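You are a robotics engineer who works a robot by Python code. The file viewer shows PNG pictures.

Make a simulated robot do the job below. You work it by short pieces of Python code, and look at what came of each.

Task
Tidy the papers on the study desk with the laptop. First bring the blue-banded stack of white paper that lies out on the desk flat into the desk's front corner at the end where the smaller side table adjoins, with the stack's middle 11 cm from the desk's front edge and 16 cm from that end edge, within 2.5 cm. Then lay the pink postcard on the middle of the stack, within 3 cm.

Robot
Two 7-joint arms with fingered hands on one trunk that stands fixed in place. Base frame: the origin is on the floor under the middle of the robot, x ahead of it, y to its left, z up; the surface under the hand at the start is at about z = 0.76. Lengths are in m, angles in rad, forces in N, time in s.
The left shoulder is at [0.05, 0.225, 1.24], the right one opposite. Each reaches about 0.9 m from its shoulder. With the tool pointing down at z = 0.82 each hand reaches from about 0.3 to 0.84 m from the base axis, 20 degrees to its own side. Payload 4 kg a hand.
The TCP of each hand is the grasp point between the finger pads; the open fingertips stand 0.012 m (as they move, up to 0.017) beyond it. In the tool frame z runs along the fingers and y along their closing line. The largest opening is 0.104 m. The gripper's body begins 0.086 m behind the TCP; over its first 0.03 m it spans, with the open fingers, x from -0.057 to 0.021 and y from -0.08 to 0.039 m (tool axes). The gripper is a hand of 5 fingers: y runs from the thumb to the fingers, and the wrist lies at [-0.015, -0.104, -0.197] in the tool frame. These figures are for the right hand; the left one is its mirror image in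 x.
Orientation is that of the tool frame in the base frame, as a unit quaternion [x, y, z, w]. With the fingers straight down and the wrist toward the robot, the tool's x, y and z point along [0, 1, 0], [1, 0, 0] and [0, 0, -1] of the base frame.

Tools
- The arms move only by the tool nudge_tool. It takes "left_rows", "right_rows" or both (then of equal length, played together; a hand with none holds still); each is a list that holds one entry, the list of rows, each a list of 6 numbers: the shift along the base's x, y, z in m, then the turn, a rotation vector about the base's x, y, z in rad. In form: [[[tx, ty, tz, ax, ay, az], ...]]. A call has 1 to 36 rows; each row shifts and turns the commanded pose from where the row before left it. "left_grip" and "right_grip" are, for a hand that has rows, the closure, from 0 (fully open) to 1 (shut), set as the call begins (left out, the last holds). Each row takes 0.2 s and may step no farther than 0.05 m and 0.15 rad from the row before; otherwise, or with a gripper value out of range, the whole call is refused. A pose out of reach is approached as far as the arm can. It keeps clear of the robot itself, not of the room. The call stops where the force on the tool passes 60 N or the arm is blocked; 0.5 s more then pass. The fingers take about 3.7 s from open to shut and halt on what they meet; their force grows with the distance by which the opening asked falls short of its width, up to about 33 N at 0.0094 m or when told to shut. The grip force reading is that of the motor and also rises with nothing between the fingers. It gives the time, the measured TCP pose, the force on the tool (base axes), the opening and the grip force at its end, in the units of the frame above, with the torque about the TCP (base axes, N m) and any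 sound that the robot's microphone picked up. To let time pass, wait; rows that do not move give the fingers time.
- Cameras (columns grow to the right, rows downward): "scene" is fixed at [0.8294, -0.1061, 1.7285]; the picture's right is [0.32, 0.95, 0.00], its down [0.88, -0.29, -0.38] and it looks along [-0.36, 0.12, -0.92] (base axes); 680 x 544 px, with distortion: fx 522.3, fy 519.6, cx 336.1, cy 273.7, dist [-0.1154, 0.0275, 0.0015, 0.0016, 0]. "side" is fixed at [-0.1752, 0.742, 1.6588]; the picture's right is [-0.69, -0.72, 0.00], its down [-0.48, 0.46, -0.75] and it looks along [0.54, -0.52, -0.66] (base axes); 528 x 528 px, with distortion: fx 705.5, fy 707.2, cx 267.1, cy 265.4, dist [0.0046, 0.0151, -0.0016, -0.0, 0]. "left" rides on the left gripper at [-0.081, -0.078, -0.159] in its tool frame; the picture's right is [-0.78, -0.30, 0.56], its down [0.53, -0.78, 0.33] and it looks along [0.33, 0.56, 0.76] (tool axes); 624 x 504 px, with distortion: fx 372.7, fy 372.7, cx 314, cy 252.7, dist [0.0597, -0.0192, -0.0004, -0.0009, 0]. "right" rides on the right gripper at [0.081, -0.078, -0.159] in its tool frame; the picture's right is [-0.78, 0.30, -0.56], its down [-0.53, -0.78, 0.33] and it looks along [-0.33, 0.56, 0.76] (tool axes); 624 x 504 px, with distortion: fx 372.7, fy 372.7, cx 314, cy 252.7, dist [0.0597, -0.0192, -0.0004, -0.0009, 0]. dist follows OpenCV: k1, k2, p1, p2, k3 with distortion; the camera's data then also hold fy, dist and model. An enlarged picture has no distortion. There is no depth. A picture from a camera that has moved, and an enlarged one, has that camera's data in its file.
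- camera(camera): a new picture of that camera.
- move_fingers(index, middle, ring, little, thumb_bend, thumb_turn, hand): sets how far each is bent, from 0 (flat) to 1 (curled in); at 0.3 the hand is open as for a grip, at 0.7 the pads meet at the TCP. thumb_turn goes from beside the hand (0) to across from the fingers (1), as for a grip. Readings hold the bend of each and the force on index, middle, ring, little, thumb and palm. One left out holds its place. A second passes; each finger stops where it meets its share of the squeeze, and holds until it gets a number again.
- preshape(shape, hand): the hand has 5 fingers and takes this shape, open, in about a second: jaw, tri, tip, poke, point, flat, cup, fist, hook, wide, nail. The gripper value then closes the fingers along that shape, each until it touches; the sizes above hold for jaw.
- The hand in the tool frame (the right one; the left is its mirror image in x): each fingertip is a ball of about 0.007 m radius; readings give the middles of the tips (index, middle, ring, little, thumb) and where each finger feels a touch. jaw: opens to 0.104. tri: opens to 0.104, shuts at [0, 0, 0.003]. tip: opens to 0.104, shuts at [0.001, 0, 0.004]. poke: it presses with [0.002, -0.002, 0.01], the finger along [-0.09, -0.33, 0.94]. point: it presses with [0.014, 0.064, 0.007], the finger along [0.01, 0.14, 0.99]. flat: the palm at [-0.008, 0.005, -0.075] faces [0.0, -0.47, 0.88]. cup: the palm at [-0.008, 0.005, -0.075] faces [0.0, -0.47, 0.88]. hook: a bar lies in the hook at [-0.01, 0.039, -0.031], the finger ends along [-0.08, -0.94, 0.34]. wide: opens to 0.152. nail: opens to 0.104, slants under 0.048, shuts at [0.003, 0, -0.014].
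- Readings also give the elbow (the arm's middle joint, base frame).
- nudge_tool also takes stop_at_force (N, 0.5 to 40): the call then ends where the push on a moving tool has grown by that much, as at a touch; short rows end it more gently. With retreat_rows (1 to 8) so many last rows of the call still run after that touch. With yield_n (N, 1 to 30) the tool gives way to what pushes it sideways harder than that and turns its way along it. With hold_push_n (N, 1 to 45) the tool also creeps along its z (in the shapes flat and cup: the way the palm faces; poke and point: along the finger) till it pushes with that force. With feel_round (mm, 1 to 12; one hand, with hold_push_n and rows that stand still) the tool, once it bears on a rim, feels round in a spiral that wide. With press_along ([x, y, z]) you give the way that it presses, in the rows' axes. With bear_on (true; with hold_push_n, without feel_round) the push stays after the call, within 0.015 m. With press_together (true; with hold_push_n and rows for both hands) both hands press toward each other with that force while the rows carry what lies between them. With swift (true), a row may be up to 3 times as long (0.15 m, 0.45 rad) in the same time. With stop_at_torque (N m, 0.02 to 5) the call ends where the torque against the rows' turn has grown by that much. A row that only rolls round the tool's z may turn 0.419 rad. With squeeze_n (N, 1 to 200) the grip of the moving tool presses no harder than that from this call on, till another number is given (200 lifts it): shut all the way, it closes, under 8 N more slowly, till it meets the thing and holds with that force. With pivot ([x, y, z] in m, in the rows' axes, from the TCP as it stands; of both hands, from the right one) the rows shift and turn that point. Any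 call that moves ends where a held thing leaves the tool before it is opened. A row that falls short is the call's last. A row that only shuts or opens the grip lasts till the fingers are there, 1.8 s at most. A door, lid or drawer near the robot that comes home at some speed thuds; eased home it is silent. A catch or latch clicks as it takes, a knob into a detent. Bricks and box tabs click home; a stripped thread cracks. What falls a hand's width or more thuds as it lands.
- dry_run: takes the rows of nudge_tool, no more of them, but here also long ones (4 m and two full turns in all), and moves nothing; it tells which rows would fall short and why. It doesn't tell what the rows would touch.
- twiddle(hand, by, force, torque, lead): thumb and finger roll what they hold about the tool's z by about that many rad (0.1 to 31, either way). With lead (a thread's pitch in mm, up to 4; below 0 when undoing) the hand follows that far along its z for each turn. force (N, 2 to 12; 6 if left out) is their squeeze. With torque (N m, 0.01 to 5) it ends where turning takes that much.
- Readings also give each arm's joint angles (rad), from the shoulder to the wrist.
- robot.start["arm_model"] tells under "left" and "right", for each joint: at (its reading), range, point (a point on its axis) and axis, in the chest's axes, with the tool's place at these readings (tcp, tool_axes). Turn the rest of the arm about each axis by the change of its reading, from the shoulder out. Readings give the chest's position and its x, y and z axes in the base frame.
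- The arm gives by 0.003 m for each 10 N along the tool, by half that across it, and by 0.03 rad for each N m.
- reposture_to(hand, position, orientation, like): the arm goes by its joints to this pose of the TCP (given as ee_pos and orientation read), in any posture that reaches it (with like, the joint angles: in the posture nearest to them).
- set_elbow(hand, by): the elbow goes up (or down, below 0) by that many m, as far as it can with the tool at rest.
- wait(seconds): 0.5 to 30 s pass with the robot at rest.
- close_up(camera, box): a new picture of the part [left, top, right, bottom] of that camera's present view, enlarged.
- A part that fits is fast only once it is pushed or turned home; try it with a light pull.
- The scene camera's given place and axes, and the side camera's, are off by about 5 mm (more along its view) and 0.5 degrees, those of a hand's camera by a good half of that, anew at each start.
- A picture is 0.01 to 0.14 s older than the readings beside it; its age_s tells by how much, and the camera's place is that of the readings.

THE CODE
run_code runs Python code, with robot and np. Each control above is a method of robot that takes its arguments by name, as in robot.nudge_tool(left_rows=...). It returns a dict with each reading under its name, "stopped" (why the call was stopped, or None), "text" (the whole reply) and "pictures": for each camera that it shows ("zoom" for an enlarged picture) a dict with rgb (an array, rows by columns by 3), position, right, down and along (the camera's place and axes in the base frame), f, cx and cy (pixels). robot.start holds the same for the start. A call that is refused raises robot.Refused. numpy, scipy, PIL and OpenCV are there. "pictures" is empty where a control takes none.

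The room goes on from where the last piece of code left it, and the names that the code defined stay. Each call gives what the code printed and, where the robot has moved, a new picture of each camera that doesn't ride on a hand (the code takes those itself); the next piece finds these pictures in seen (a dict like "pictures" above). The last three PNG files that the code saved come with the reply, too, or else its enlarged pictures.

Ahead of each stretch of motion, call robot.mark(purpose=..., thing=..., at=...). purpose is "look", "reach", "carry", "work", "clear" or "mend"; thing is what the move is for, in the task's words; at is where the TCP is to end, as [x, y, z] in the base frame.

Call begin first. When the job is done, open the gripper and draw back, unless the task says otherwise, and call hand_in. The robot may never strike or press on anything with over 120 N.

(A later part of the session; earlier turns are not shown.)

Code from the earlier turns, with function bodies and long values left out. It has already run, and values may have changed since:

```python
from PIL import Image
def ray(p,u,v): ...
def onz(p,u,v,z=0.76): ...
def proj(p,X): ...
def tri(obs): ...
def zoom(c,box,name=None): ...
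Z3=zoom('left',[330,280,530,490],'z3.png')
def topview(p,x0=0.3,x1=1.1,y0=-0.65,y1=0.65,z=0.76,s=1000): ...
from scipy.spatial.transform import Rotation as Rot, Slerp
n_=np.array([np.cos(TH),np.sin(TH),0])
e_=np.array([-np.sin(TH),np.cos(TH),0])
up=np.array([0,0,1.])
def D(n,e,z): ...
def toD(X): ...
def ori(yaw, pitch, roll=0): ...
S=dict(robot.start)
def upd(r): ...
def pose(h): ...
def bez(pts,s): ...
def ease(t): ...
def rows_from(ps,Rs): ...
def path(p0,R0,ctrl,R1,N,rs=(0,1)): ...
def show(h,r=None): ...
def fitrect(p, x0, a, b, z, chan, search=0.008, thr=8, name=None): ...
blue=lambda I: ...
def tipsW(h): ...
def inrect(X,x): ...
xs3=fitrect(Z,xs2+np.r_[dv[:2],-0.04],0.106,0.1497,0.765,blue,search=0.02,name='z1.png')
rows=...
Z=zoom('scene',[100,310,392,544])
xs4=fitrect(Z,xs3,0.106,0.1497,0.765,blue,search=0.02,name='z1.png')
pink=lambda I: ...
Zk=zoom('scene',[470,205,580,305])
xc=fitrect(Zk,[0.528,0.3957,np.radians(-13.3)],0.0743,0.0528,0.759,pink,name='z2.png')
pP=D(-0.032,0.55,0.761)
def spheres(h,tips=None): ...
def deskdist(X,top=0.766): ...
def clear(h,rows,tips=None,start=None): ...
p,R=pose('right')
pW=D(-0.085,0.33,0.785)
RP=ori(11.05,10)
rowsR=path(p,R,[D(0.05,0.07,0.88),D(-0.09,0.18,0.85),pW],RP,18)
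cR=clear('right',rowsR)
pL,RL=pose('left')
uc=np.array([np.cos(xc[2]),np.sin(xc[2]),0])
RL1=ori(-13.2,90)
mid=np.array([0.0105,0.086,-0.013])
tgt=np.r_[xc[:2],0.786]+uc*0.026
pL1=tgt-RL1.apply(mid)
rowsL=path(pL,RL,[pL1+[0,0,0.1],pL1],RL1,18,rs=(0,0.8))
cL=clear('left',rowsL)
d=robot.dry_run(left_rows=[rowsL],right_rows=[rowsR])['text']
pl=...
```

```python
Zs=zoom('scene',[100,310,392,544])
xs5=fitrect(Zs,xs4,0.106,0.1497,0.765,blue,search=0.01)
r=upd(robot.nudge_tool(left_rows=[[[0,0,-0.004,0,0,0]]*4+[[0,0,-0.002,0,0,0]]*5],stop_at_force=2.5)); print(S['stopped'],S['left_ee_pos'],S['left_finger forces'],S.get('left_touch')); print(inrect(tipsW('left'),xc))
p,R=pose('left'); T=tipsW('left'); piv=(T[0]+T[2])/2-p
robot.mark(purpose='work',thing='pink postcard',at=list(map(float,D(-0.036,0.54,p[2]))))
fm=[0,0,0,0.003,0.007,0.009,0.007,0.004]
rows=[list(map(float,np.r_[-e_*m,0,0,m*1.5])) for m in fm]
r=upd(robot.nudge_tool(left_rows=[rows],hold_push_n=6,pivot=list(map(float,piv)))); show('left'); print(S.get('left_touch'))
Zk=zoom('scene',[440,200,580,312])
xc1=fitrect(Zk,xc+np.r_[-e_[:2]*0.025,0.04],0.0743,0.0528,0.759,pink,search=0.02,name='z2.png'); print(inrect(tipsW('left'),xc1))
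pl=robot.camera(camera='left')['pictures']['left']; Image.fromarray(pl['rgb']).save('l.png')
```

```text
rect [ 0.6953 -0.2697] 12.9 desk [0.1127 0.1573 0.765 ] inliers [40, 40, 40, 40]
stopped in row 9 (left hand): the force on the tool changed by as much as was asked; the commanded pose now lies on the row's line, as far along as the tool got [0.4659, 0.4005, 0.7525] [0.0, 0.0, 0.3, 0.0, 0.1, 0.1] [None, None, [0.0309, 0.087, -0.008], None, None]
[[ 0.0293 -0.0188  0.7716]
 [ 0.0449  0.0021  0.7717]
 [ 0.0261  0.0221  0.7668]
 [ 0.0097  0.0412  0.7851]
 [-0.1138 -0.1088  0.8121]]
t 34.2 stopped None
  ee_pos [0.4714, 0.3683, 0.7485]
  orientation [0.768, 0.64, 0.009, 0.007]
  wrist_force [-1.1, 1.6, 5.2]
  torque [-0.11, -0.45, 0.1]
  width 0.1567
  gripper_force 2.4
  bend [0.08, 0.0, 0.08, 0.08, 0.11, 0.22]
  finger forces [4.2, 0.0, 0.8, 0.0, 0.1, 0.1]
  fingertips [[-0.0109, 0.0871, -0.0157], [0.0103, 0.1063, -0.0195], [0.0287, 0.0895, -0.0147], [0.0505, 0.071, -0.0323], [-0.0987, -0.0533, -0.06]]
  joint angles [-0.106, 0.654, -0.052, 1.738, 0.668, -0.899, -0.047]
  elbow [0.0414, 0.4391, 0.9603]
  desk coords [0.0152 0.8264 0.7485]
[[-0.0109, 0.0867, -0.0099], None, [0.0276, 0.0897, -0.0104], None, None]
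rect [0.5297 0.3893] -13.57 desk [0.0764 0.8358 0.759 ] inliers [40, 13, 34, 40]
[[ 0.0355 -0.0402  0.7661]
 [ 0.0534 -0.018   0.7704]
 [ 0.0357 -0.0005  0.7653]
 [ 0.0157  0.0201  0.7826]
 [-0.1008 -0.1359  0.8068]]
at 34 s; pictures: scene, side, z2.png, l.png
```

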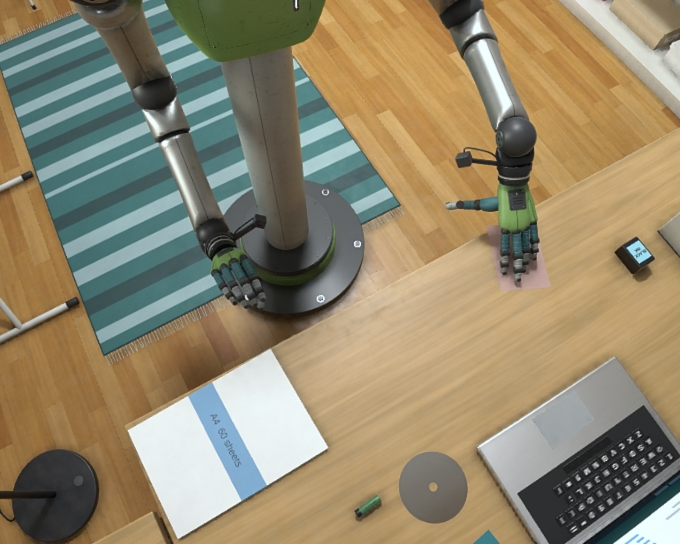

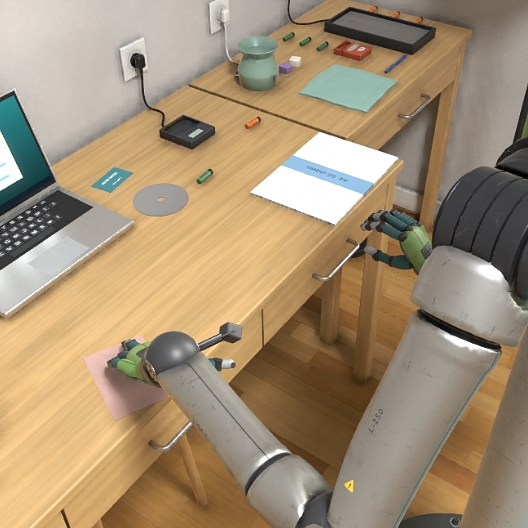

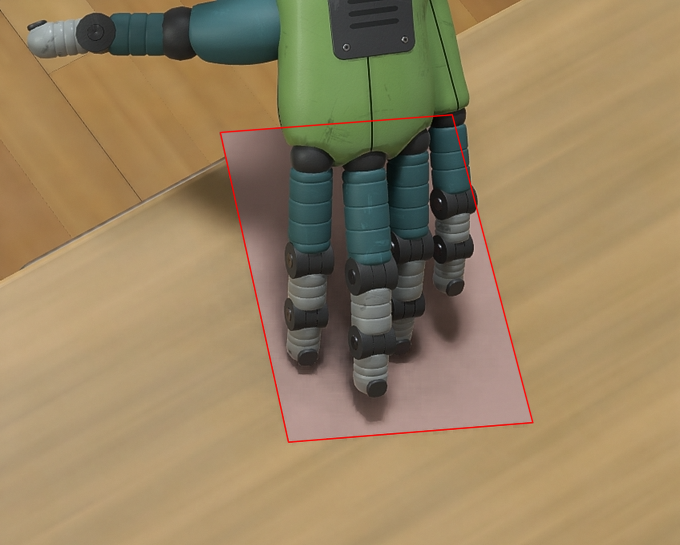

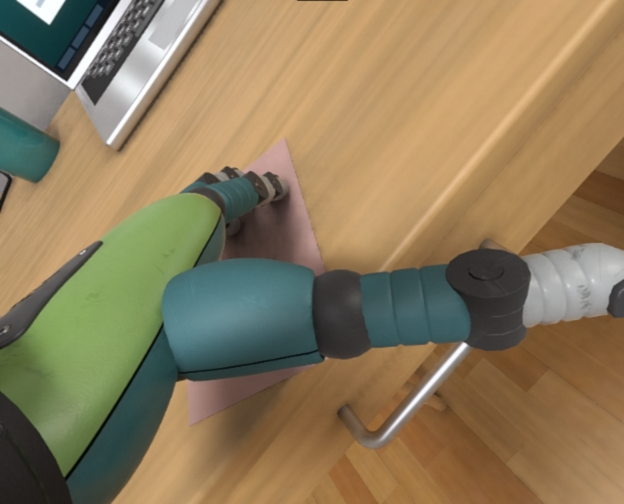

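```python
r=upd(robot.wait(seconds=1.0)); print('\n'.join(l for l in r['text'].splitlines() if l.startswith('left')))
Zk=zoom('scene',[440,200,580,312])
xc1b=fitrect(Zk,xc1,0.0743,0.0528,0.759,pink,search=0.01); print(inrect(tipsW('left'),xc1b))
zoom('left',[200,130,320,240],'z1.png'); zoom('side',[78,330,168,420],'z2.png');
```

```text
left_ee_pos: [0.4737, 0.3652, 0.7513]
left_orientation: [0.772, 0.635, 0.01, 0.009]
left_wrist_force: [3.0, 0.4, 7.8]
left_mean force: [0.67, -0.79, 5.57]
left_torque: [-0.01, -0.68, -0.03]
left_width: 0.1559
left_gripper_force: 4.2
left_shape: fingers
left_bend: [0.11, 0.0, 0.11, 0.08, 0.11, 0.22]
left_finger forces: [3.1, 0.0, 4.8, 0.1, 0.0, 0.0]
left_fingertips: [[-0.0085, 0.0836, -0.0125], [0.0103, 0.1063, -0.0195], [0.0327, 0.0844, -0.0102], [0.0505, 0.071, -0.0323], [-0.0987, -0.0533, -0.06]]
left_touch: [[-0.0094, 0.0836, -0.0066], -, [0.0314, 0.084, -0.0067], -, -]
left_joint angles: [-0.101, 0.658, -0.058, 1.742, 0.675, -0.897, -0.054]
left_elbow: [0.0402, 0.438, 0.9622]
rect [0.5302 0.3889] -14.15 desk [0.0769 0.8353 0.759 ] inliers [40, 13, 40, 40]
[[ 0.0346 -0.0409  0.766 ]
 [ 0.056  -0.021   0.7737]
 [ 0.0332  0.0003  0.7639]
 [ 0.0183  0.0172  0.7857]
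 [-0.0986 -0.1385  0.8095]]
at 35 s; pictures: scene, side, z1.png, z2.png
```

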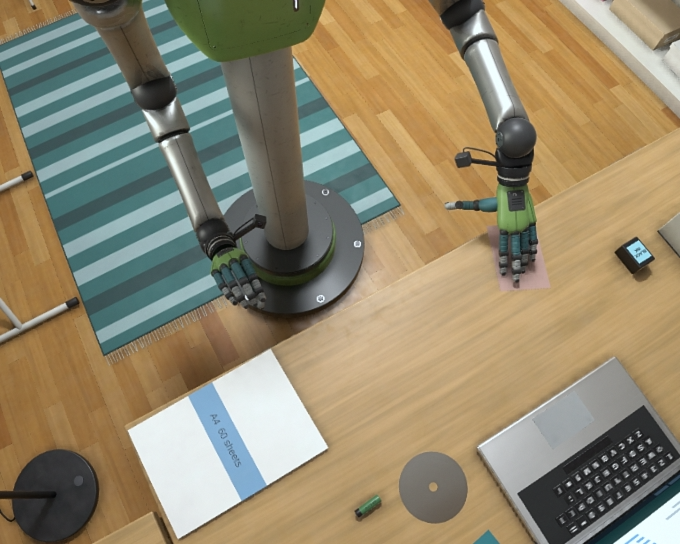

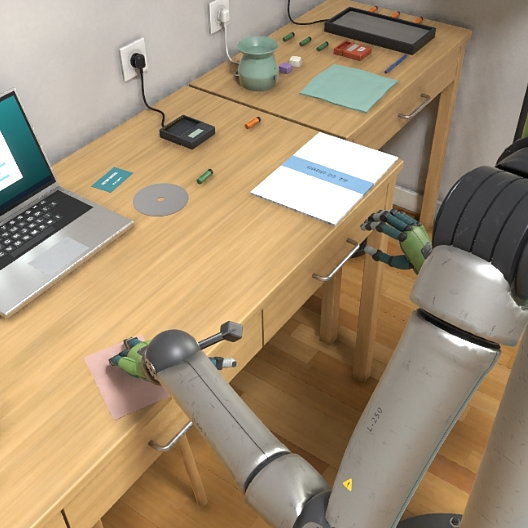

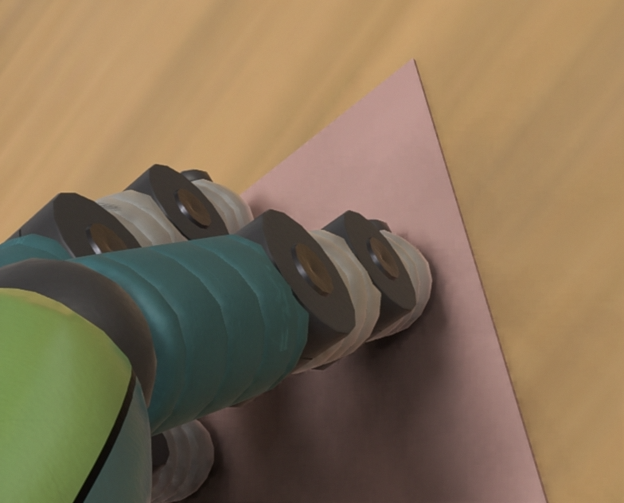

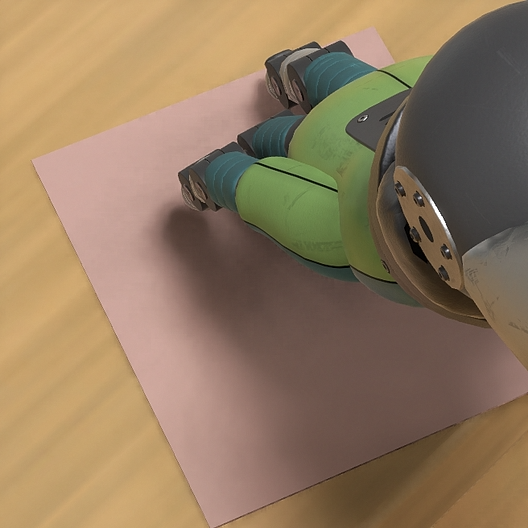

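```python
fm=[0,0,0,0,0.002,0.004,0.004,0.004,0.002]
rows=[list(map(float,np.r_[-n_*m,0,0,0])) for m in fm]
T0=tipsW('left')
r=upd(robot.nudge_tool(left_rows=[rows],hold_push_n=15)); show('left'); print(S.get('left_touch'))
Zk=zoom('scene',[440,200,580,312])
xc2=fitrect(Zk,xc1b+np.r_[-n_[:2]*0.008,0.0],0.0743,0.0528,0.759,pink,search=0.02,name='z2.png'); print(inrect(tipsW('left'),xc2)); print((tipsW('left')-T0)@np.c_[n_,e_,up])
```

```text
t 37.5 stopped None
  ee_pos [0.4609, 0.3636, 0.7425]
  orientation [0.768, 0.64, 0.013, 0.017]
  wrist_force [3.6, 0.7, 12.7]
  torque [-0.35, -1.09, 0.15]
  width 0.1589
  gripper_force 6.3
  bend [0.04, 0.0, 0.0, 0.08, 0.11, 0.22]
  finger forces [10.6, 1.8, 0.0, 0.0, 0.1, 0.0]
  fingertips [[-0.0109, 0.091, -0.0181], [0.0115, 0.1061, -0.0188], [0.0291, 0.0976, -0.0229], [0.0505, 0.071, -0.0323], [-0.0987, -0.0533, -0.06]]
  joint angles [-0.161, 0.648, -0.04, 1.763, 0.661, -0.852, -0.047]
  elbow [0.0221, 0.4358, 0.9608]
  desk coords [0.004  0.8238 0.7425]
[[-0.0115, 0.0914, -0.0133], [0.0114, 0.1056, -0.0131], None, None, None]
rect [0.5297 0.3887] -16.87 desk [0.0763 0.8353 0.759 ] inliers [40, 14, 40, 39]
[[ 0.0323 -0.0446  0.7645]
 [ 0.0447 -0.0207  0.7658]
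 [ 0.0341 -0.0041  0.7695]
 [ 0.0049  0.0141  0.7777]
 [-0.1029 -0.1483  0.8003]]
[[-0.0068 -0.0028 -0.0015]
 [-0.0125  0.0036 -0.0079]
 [-0.0026 -0.0058  0.0056]
 [-0.0136  0.0023 -0.008 ]
 [-0.0127  0.0004 -0.0091]]
at 38 s; pictures: scene, side, z2.png
```

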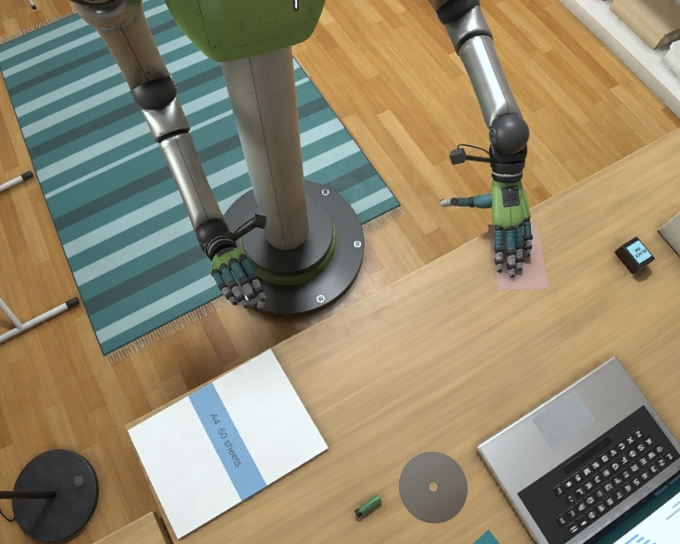

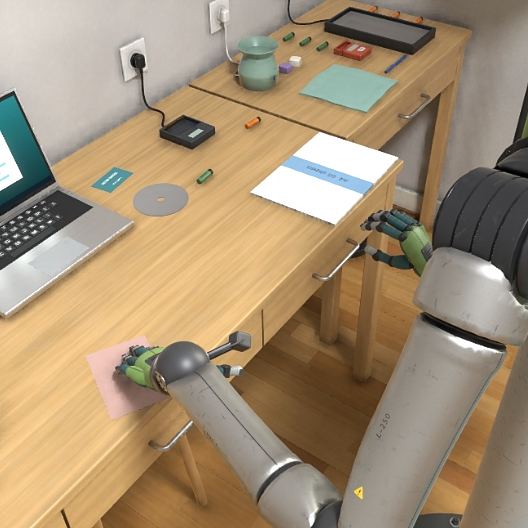

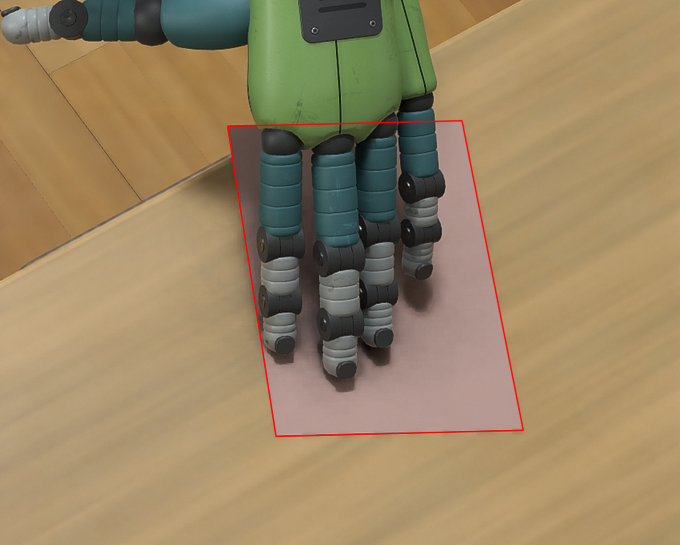

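```python
def axes(x): return np.array([np.cos(x[2]),np.sin(x[2]),0]),np.array([-np.sin(x[2]),np.cos(x[2]),0])
uc,vc=axes(xc2); p,R=pose('left')
RL2=ori(np.degrees(xc2[2])+3.2,91); pH=np.r_[xc2[:2],0.792]+vc*0.069-RL2.apply([-0.003,0.0085,0])
robot.mark(purpose='mend',thing='pink postcard',at=list(map(float,pH-[0,0,0.022])))
upd(robot.nudge_tool(left_rows=[[[0.002,0,0.005,0,0,0],[0.003,0,0.012,0,0,0],[0.003,0.002,0.016,0,0,0],[0.004,0.003,0.01,0,0,0]]])); print(S['stopped'],S['left_ee_pos'])
upd(robot.move_fingers(hand='left',index=0.26,middle=0.03,ring=0.06,little=0.08,thumb_bend=0.40,thumb_turn=1.0)); print(S['left_bend'],S['left_finger forces'],tipsW('left'))
p,R=pose('left')
rows=path(p,R,[(p+pH)/2+[0,0,0.02],pH],RL2,8)
upd(robot.nudge_tool(left_rows=[rows])); show('left')
Zk=zoom('scene',[440,200,580,312])
xc3=fitrect(Zk,xc2,0.0743,0.0528,0.759,pink,search=0.015,name='z2.png'); print(inrect(tipsW('left'),xc3))
pl=robot.camera(camera='left')['pictures']['left']; xl=fitrect(pl,xc3,0.074,0.0525,0.760,pink,name='l.png')
```

```text
None [0.4672, 0.3694, 0.7765]
[0.26, 0.03, 0.06, 0.09, 0.13, 0.69] [0.0, 0.0, 0.1, 0.1, 0.0, 0.2] [[0.53   0.3504 0.7759]
 [0.5702 0.3612 0.7919]
 [0.5629 0.3843 0.7931]
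 [0.5465 0.4059 0.8087]
 [0.4098 0.3197 0.7892]]
max step 0.0229 0.01
t 42.1 stopped None
  ee_pos [0.5421, 0.4599, 0.7922]
  orientation [0.785, 0.619, -0.004, -0.006]
  wrist_force [-0.2, 0.3, 0.0]
  torque [0.02, -0.01, 0.02]
  width 0.0999
  gripper_force 0.1
  bend [0.26, 0.03, 0.06, 0.09, 0.33, 1.0]
  finger forces [0.0, 0.0, 0.1, 0.0, 0.0, 0.1]
  fingertips [[-0.0071, 0.0652, 0.0005], [0.011, 0.1026, -0.0156], [0.0323, 0.0911, -0.0168], [0.0505, 0.071, -0.0323], [-0.0001, -0.0504, 0.0039]]
  joint angles [0.192, 0.778, -0.089, 1.421, 0.974, -0.988, -0.335]
  elbow [0.1182, 0.4689, 0.9984]
  desk coords [0.1021 0.9028 0.7922]
rect [0.527  0.3896] -20.98 desk [0.0738 0.8367 0.759 ] inliers [40, 40, 40, 40]
[[ 0.0545  0.0725  0.7908]
 [ 0.0894  0.0953  0.8063]
 [ 0.0753  0.1149  0.8077]
 [ 0.0532  0.1304  0.8235]
 [-0.0611  0.0643  0.789 ]]
rect [0.5296 0.3915] -21.24 desk [0.0767 0.838  0.76  ] inliers [40, 34, 40, 31]
at 42 s; pictures: scene, side, z2.png, l.png
```

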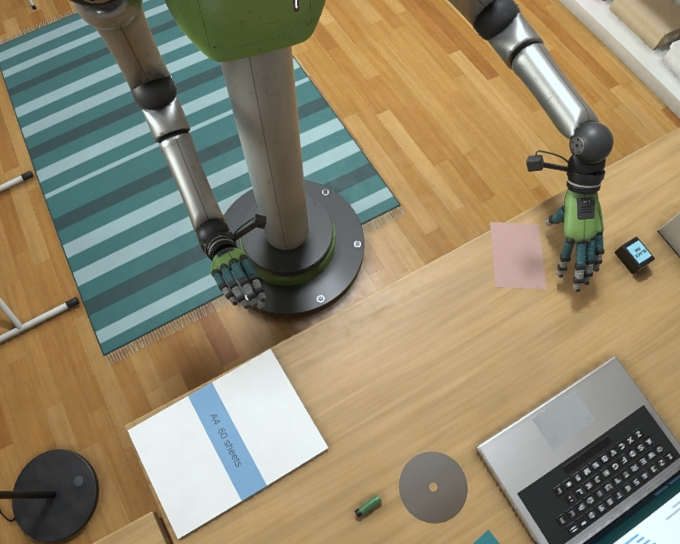

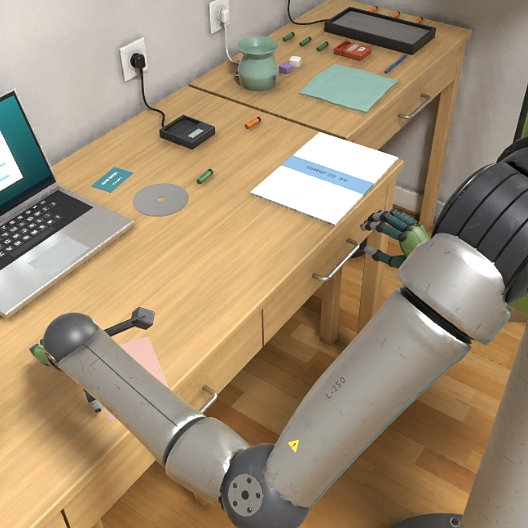

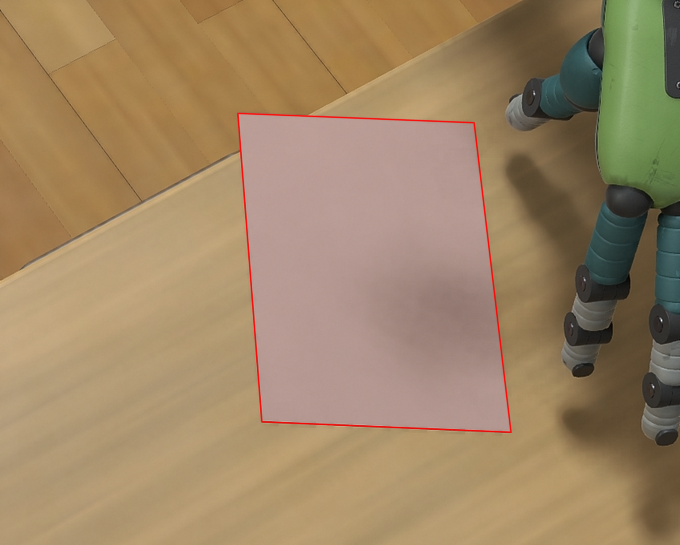

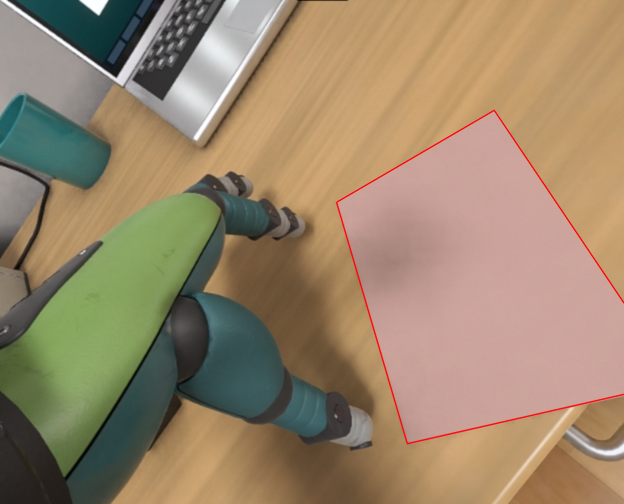

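```python
uc,vc=axes(xc3); p,R=pose('left')
RL3=ori(-21.1+3.5+1.0,91.9)
tm=(np.array(S['left_fingertips'][0])+np.array(S['left_fingertips'][4]))/2
pT=np.r_[(xc3[:2]+xl[:2])/2,0.7705]+vc*0.0655+uc*0.004-RL3.apply(tm)
robot.mark(purpose='work',thing='pink postcard',at=list(map(float,D(0.062,0.61,0.768))))
upd(robot.nudge_tool(left_rows=[path(p,R,[pT+[0,0,0.008],pT],RL3,4)])); print(inrect(tipsW('left'),xc3),S['left_finger forces'])
def arc(th0,steps,curv):
    rows=[];th=th0
    for s,k in zip(steps,curv):
        t=th+s*k/2; rows.append([float(s*np.sin(t)),float(-s*np.cos(t)),0,0,0,float(s*k)]); th+=s*k
    return rows,th
p,R=pose('left'); piv=R.apply(tm)
rows,thc=arc(np.radians(-20.1),[0,0,0,0,0.003,0.007,0.009,0.01,0.01,0.01,0.008,0.004],[0]*6+[4]*6)
r=upd(robot.nudge_tool(left_rows=[rows],hold_push_n=6,pivot=list(map(float,piv)))); show('left'); print(S.get('left_touch'),np.degrees(thc))
Zk=zoom('scene',[420,200,580,328])
xc4=fitrect(Zk,xc3+np.r_[-e_[:2]*0.05-n_[:2]*0.012,0.2],0.0743,0.0528,0.759,pink,search=0.03,name='z2.png'); print(inrect(tipsW('left'),xc4))
pl=robot.camera(camera='left')['pictures']['left']; Image.fromarray(pl['rgb']).save('l.png')
```

```text
max step 0.0083 0.02
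[[ 0.0626  0.0668  0.7722]
 [ 0.099   0.0879  0.787 ]
 [ 0.086   0.1082  0.7885]
 [ 0.0651  0.1249  0.8046]
 [-0.0532  0.0649  0.7727]] [0.0, 0.0, 0.0, 0.0, 0.0, 0.1]
t 46.4 stopped None
  ee_pos [0.5348, 0.3959, 0.7667]
  orientation [0.738, 0.675, -0.009, -0.009]
  wrist_force [1.9, -1.1, 2.9]
  torque [-0.06, -0.24, -0.08]
  width 0.1072
  gripper_force 2.4
  bend [0.26, 0.03, 0.06, 0.09, 0.13, 0.97]
  finger forces [4.1, 0.0, 0.0, 0.0, 0.0, 0.1]
  fingertips [[-0.003, 0.0638, -0.0001], [0.011, 0.1026, -0.0156], [0.0323, 0.0911, -0.0168], [0.0505, 0.071, -0.0323], [-0.0203, -0.0572, 0.0004]]
  joint angles [0.133, 0.658, -0.126, 1.559, 0.668, -0.998, 0.002]
  elbow [0.1072, 0.4366, 0.9654]
  desk coords [0.0827 0.8413 0.7667]
[[-0.003, 0.0643, 0.0049], None, None, None, None] -8.411660979331211
rect [0.5246 0.3329] -5.91 desk [0.0607 0.7815 0.759 ] inliers [40, 40, 36, 40]
[[ 0.0674  0.0616  0.7652]
 [ 0.1064  0.0761  0.7797]
 [ 0.0947  0.0973  0.7811]
 [ 0.0747  0.1152  0.7971]
 [-0.0533  0.0426  0.7678]]
at 46 s; pictures: scene, side, z2.png, l.png
```

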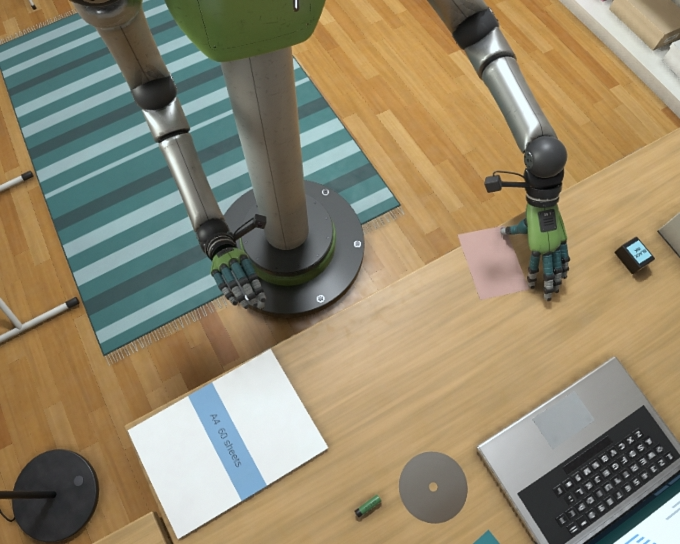

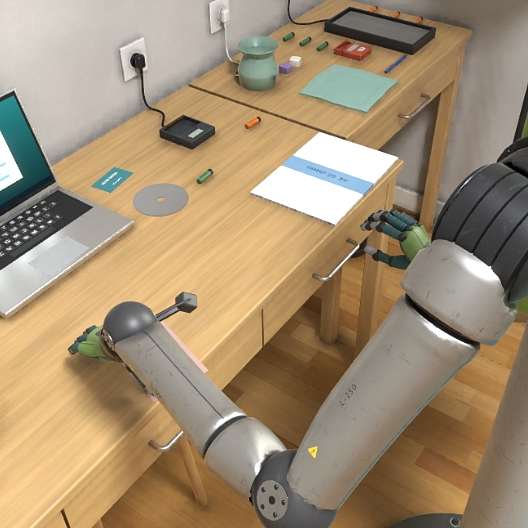

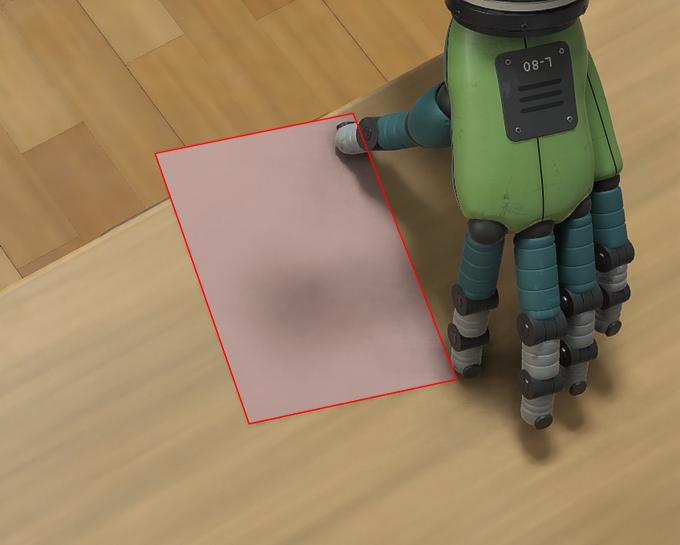

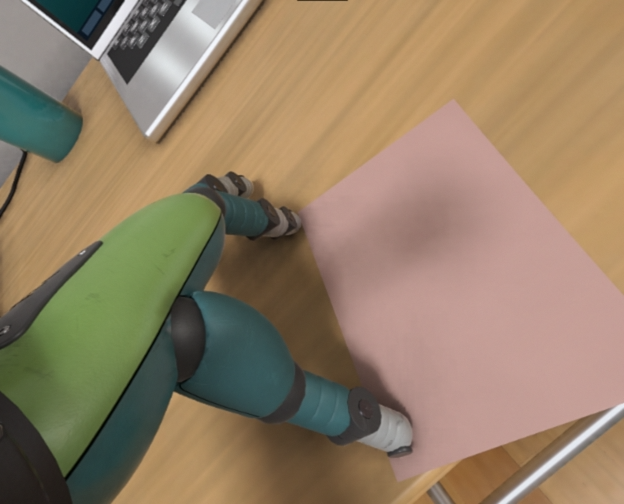

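```python
uc,vc=axes(xc4)
robot.mark(purpose='mend',thing='pink postcard',at=list(map(float,np.r_[xc4[:2],0.772]+vc*0.065)))
upd(robot.nudge_tool(left_rows=[[[0,0,0.006,0,0,0],[-0.001,0.001,0.008,0,0,0],[-0.001,0.002,0.004,0,0,0]]])); print(S['stopped'],S['left_ee_pos'])
upd(robot.preshape(shape='tip',hand='left')); show('left')
Zk=zoom('scene',[420,200,580,328])
xc4=fitrect(Zk,xc4,0.0743,0.0528,0.759,pink,search=0.015,name='z2.png'); print(inrect(tipsW('left'),xc4))
pl=robot.camera(camera='left')['pictures']['left']; xl=fitrect(pl,xc4,0.074,0.0525,0.760,pink,name='l.png')
```

```text
None [0.5306, 0.3966, 0.7814]
t 48.4 stopped None
  ee_pos [0.5307, 0.3968, 0.7813]
  orientation [0.738, 0.674, -0.01, -0.013]
  wrist_force [-0.5, -0.9, -0.6]
  torque [-0.03, 0.03, -0.02]
  width 0.0981
  gripper_force 0.1
  bend [0.3, 0.9, 0.93, 0.93, 0.35, 0.97]
  finger forces [0.0, 0.1, 0.0, 0.0, 0.0, 0.0]
  fingertips [[-0.0003, 0.0578, 0.0018], [0.0094, -0.0044, -0.0427], [0.0252, -0.0072, -0.0519], [0.0364, -0.0081, -0.0571], [-0.0009, -0.0592, 0.0015]]
  joint angles [0.127, 0.682, -0.112, 1.6, 0.681, -1.038, 0.017]
  elbow [0.1035, 0.4458, 0.9706]
  desk coords [0.0788 0.843  0.7813]
rect [0.5238 0.3308] -6.62 desk [0.0594 0.7796 0.759 ] inliers [40, 40, 40, 40]
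[[ 0.0569  0.0675  0.7776]
 [-0.004   0.0756  0.8241]
 [-0.0069  0.0913  0.8335]
 [-0.0079  0.1024  0.8387]
 [-0.0599  0.064   0.7817]]
rect [0.5264 0.3321] -6.84 desk [0.0622 0.7803 0.76  ] inliers [40, 30, 40, 31]
at 48 s; pictures: scene, side, z2.png, l.png
```

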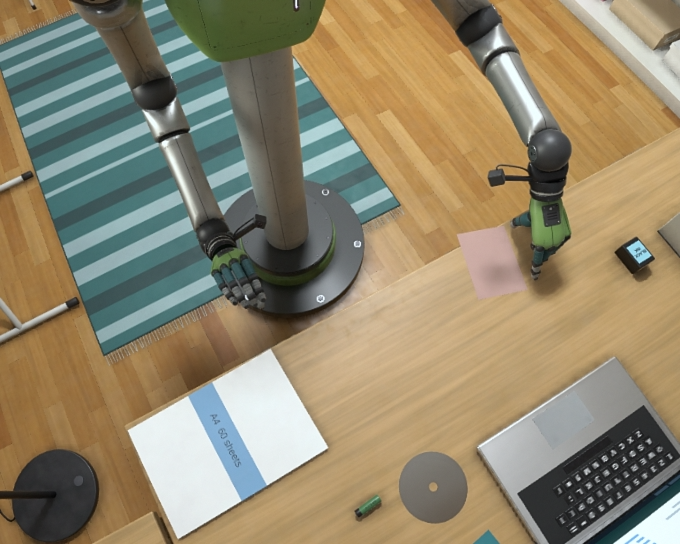

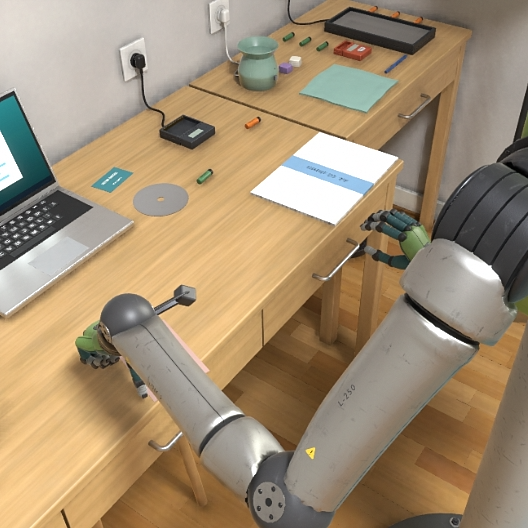

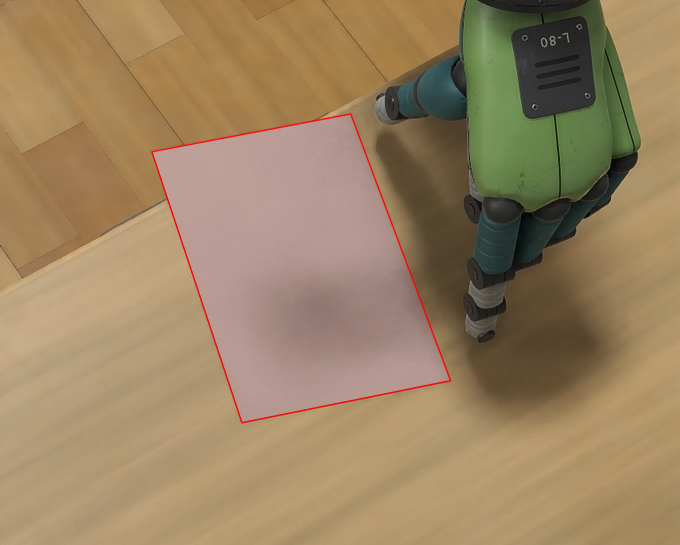

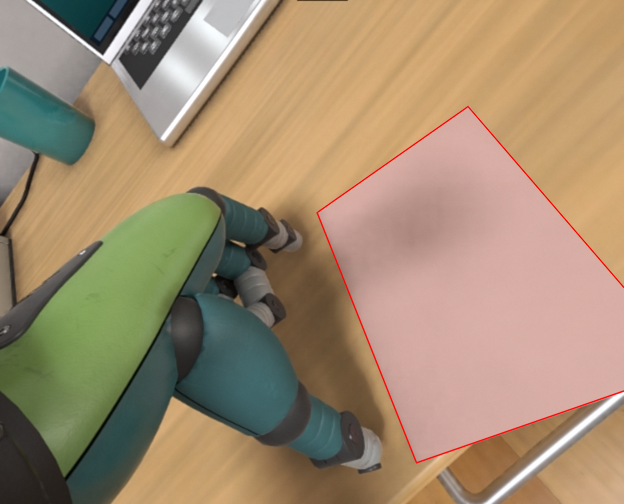

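```python
uc,vc=axes(xc4); p,R=pose('left')
RL4=ori(-5.5,90.0)
pT=np.r_[(xc4[:2]+xl[:2])/2,0.7725]+vc*0.065-uc*0.004
robot.mark(purpose='work',thing='pink postcard',at=list(map(float,D(0.064,0.615,0.768))))
upd(robot.nudge_tool(left_rows=[path(p,R,[pT+[0,0,0.006],pT],RL4,5)],left_grip=0.25)); print(inrect(tipsW('left'),xc4)[[0,4]],S['left_finger forces'],S['left_fingertips'])
rows,thc=arc(np.radians(-5.5),[0,0,0,0,0.003,0.007,0.009,0.01,0.01,0.01,0.008,0.004],[0]*6+[5.6]*6)
r=upd(robot.nudge_tool(left_rows=[rows],hold_push_n=6)); show('left'); print(S.get('left_touch'),np.degrees(thc))
Zk=zoom('scene',[390,205,550,333])
xc5=fitrect(Zk,xc4+np.r_[-e_[:2]*0.05-n_[:2]*0.002,0.3],0.0743,0.0528,0.759,pink,search=0.03,name='z2.png'); print(inrect(tipsW('left'),xc5)[[0,4]])
pl=robot.camera(camera='left')['pictures']['left']; Image.fromarray(pl['rgb']).save('l.png')
```

```text
max step 0.0028 0.01
[[ 0.0423  0.0691  0.7671]
 [-0.0501  0.0659  0.7687]] [0.0, 0.0, 0.0, 0.0, 0.0, 0.1] [[0.0007, 0.0453, 0.0046], [0.0084, -0.0044, -0.0472], [0.0253, -0.0071, -0.0553], [0.0376, -0.0083, -0.0617], [-0.0001, -0.0471, 0.0034]]
t 52.9 stopped None
  ee_pos [0.5299, 0.3365, 0.7712]
  orientation [0.637, 0.771, 0.0, 0.001]
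  wrist_force [0.1, 1.7, 3.2]
  torque [-0.03, 0.07, -0.01]
  width 0.0791
  gripper_force 1.4
  bend [0.4, 0.96, 0.97, 0.99, 0.4, 1.0]
  finger forces [0.8, 0.0, 0.1, 0.0, 2.7, 0.0]
  fingertips [[0.0007, 0.0453, 0.0046], [0.0093, -0.0041, -0.0509], [0.0245, -0.0075, -0.0588], [0.0358, -0.0077, -0.0652], [0.0014, -0.0449, 0.0042]]
  joint angles [0.096, 0.464, -0.117, 1.716, 0.243, -1.14, 0.394]
  elbow [0.1024, 0.3788, 0.9297]
  desk coords [0.0665 0.784  0.7712]
[[-0.0034, 0.0495, 0.011], None, None, None, [-0.0037, -0.0512, 0.0111]] 10.86367462893631
rect [0.5336 0.2814] 11.17 desk [0.0595 0.7292 0.759 ] inliers [40, 40, 34, 40]
[[ 0.0524  0.0552  0.7667]
 [-0.0378  0.0564  0.7669]]
at 53 s; pictures: scene, side, z2.png, l.png
```

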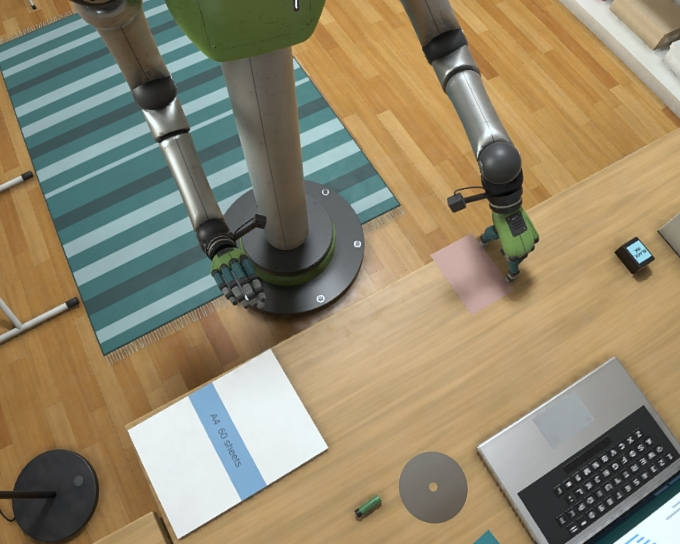

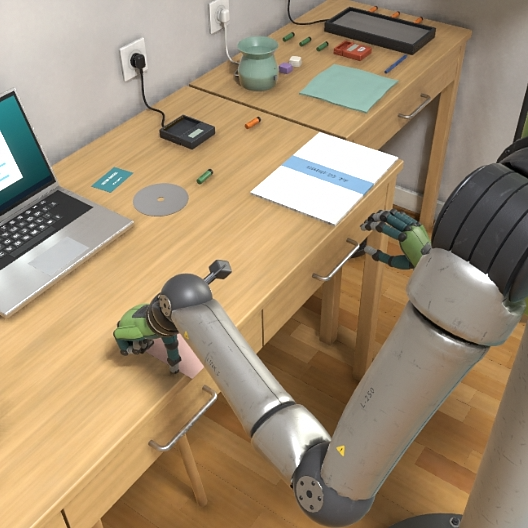

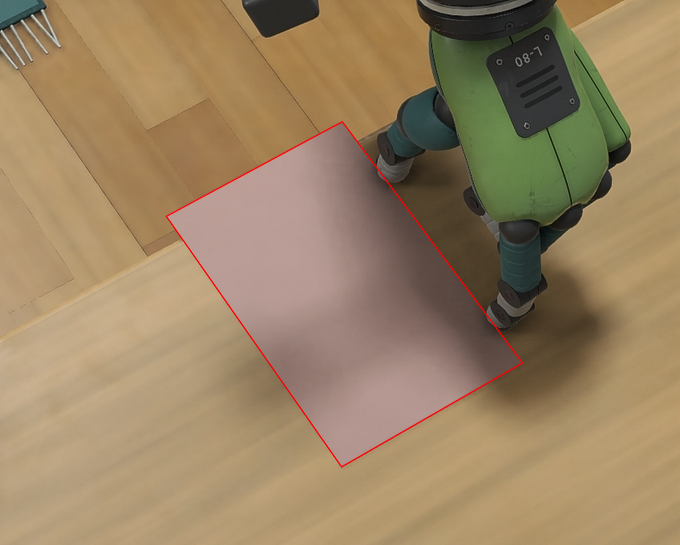

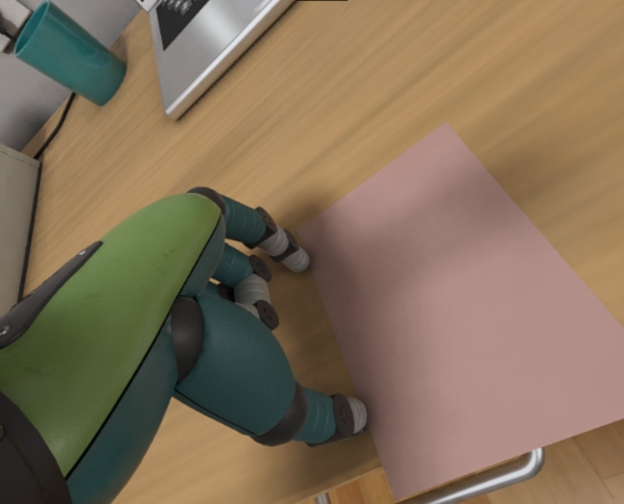

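```python
w=np.array([0.3,0.65]+[1]*10+[0.65,0.3]); w=w/w.sum()*0.17
rows=[list(map(float,np.r_[-e_*m,e_*(0.003 if i<2 else 0)])) for i,m in enumerate(w)]
r=upd(robot.nudge_tool(left_rows=[rows],hold_push_n=6)); show('left')
Zk=zoom('scene',[320,235,480,363])
xc6=fitrect(Zk,xc5+np.r_[-e_[:2]*0.17,0.0],0.0743,0.0528,0.759,pink,search=0.02,name='z2.png'); print(inrect(tipsW('left'),xc6)[[0,4]])
pl=robot.camera(camera='left')['pictures']['left']; xl=fitrect(pl,xc6,0.074,0.0525,0.760,pink,name='l.png')
```

```text
t 56.2 stopped None
  ee_pos [0.5632, 0.1727, 0.7711]
  orientation [0.635, 0.772, -0.002, -0.001]
  wrist_force [-0.2, 2.1, 6.1]
  torque [0.03, -0.11, 0.04]
  width 0.0773
  gripper_force 0.1
  bend [0.4, 0.94, 0.96, 0.97, 0.4, 1.0]
  finger forces [4.1, 0.0, 0.0, 0.1, 2.0, 0.0]
  fingertips [[0.0009, 0.0454, 0.0037], [0.0091, -0.0037, -0.0495], [0.025, -0.0073, -0.0565], [0.0371, -0.0082, -0.0623], [0.0005, -0.0462, 0.0027]]
  joint angles [0.243, 0.164, -0.337, 1.639, -0.094, -1.26, 0.559]
  elbow [0.1525, 0.2734, 0.9048]
  desk coords [0.0678 0.6168 0.7711]
rect [0.567  0.1162] 11.41 desk [0.0607 0.5607 0.759 ] inliers [40, 40, 33, 40]
[[ 0.0528  0.0568  0.7672]
 [-0.0388  0.0569  0.7686]]
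rect [0.5679 0.119 ] 11.05 desk [0.0621 0.5632 0.76  ] inliers [40, 33, 33, 33]
at 56 s; pictures: scene, side, z2.png, l.png
```

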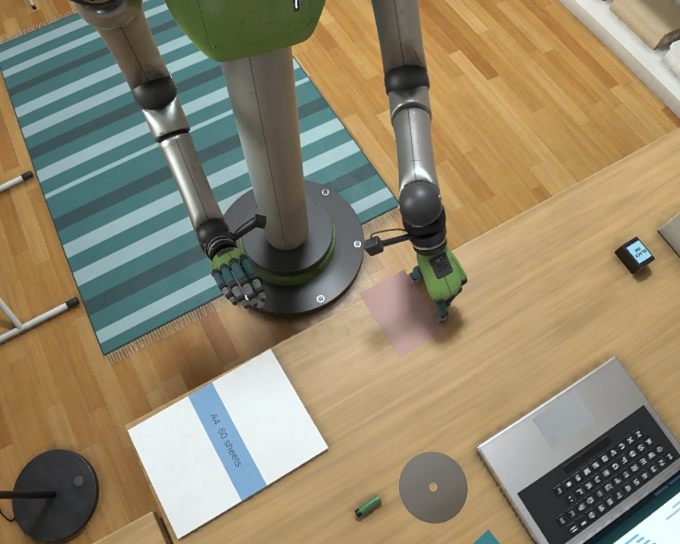

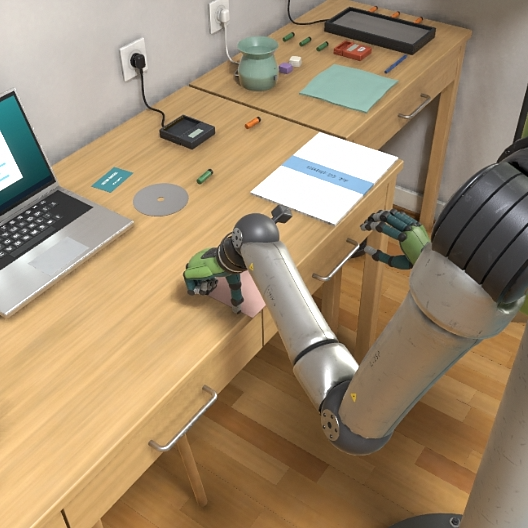

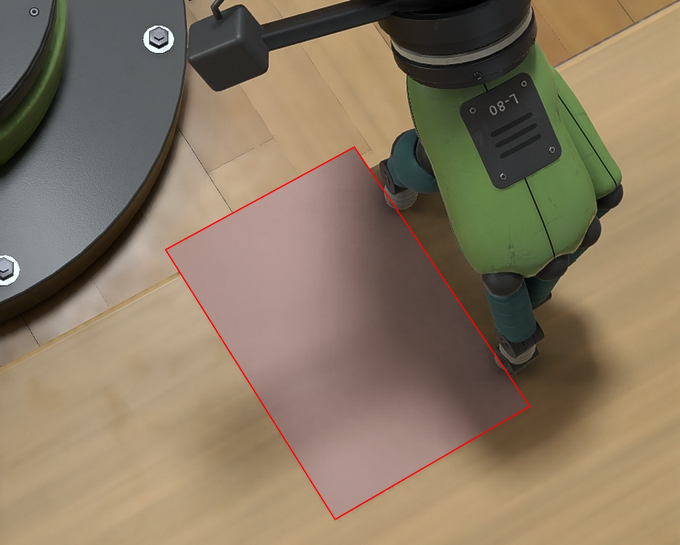

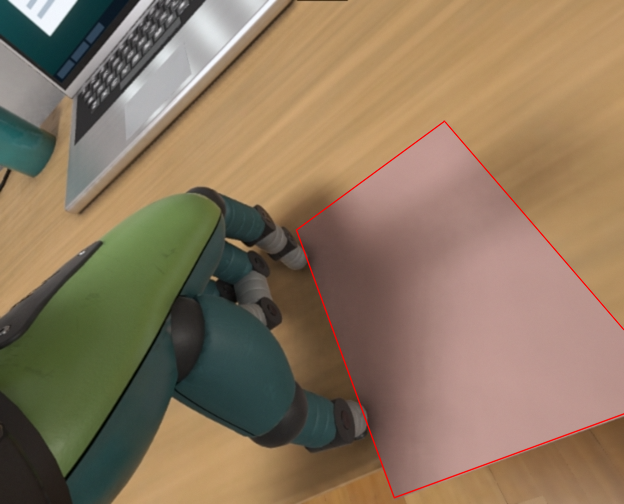

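```python
p,R=pose('left'); RL5=ori(11.05,95.0); ti=np.array([0,0.058,0.002])
pT=D(0.149,0.562,0.7695)-RL5.apply(ti)
robot.mark(purpose='work',thing='pink postcard',at=list(map(float,pT-n_*0.046)))
rows=[list(map(float,np.r_[e_*0.004+up*0.004,0,0,0]))]+path(p+e_*0.002+up*0.002,R,[p+up*0.03+e_*0.005,pT+up*0.028+n_*0.004,pT],RL5,8)
upd(robot.nudge_tool(left_rows=[rows],left_grip=0.0)); T=tipsW('left'); print(S['stopped'],inrect(T,xc6)[[0,4]],S['left_finger forces'])
Zk=zoom('scene',[320,235,480,363])
xc6b=fitrect(Zk,xc6,0.0743,0.0528,0.759,pink,search=0.015)
q=inrect(T,xc6b)[0]
if S['stopped'] is None and q[0]>0.081 and abs(q[1])<0.007:
    L=toD(T[0])[0]-0.103; de=0.562-toD(T[0])[1]
    w=np.array([0,0,0,0.4,0.8,1,1,1,1,0.8,0.4]); w=w/w.sum()*L
    rows=[list(map(float,np.r_[-n_*m+e_*(de/3 if i<3 else 0),0,0,0])) for i,m in enumerate(w)]
    r=upd(robot.nudge_tool(left_rows=[rows],hold_push_n=4)); show('left')
Zk=zoom('scene',[320,225,480,353])
xc7=fitrect(Zk,xc6b+np.r_[-n_[:2]*0.03,0.0],0.0743,0.0528,0.759,pink,search=0.035,name='z2.png'); print(inrect(tipsW('left'),xc7)[[0,4]])
pl=robot.camera(camera='left')['pictures']['left']; xl=fitrect(pl,xc7,0.074,0.0525,0.760,pink,name='l.png')
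```

```text
max step 0.0177 0.016
None [[ 0.0873  0.0013  0.7685]
 [-0.0299  0.002   0.7793]] [0.1, 0.0, 0.0, 0.0, 0.0, 0.0]
rect [0.5672 0.1153] 11.38 desk [0.0607 0.5598 0.759 ] inliers [33, 36, 9, 40]
t 60.9 stopped None
  ee_pos [0.5518, 0.1134, 0.7738]
  orientation [0.635, 0.771, -0.031, -0.026]
  wrist_force [1.2, 0.8, 3.3]
  torque [0.07, -0.22, 0.01]
  width 0.0953
  gripper_force 0.1
  bend [0.31, 0.93, 0.95, 0.96, 0.34, 0.97]
  finger forces [3.8, 0.1, 0.1, 0.0, 0.1, 0.1]
  fingertips [[-0.0013, 0.0564, 0.0031], [0.0091, -0.0041, -0.0473], [0.0247, -0.0065, -0.0545], [0.0362, -0.0088, -0.0617], [0.0, -0.0592, 0.0011]]
  joint angles [0.38, 0.234, -0.616, 1.602, 0.002, -1.384, 0.81]
  elbow [0.1897, 0.2937, 0.9298]
  desk coords [0.0452 0.5608 0.7738]
rect [0.5294 0.1077] 11.29 desk [0.0222 0.5595 0.759 ] inliers [33, 24, 10, 37]
[[ 0.079  -0.0003  0.7661]
 [-0.036   0.0014  0.7775]]
rect [0.5296 0.1113] 10.92 desk [0.023 0.563 0.76 ] inliers [26, 0, 9, 40]
at 61 s; pictures: scene, side, z2.png, l.png
```

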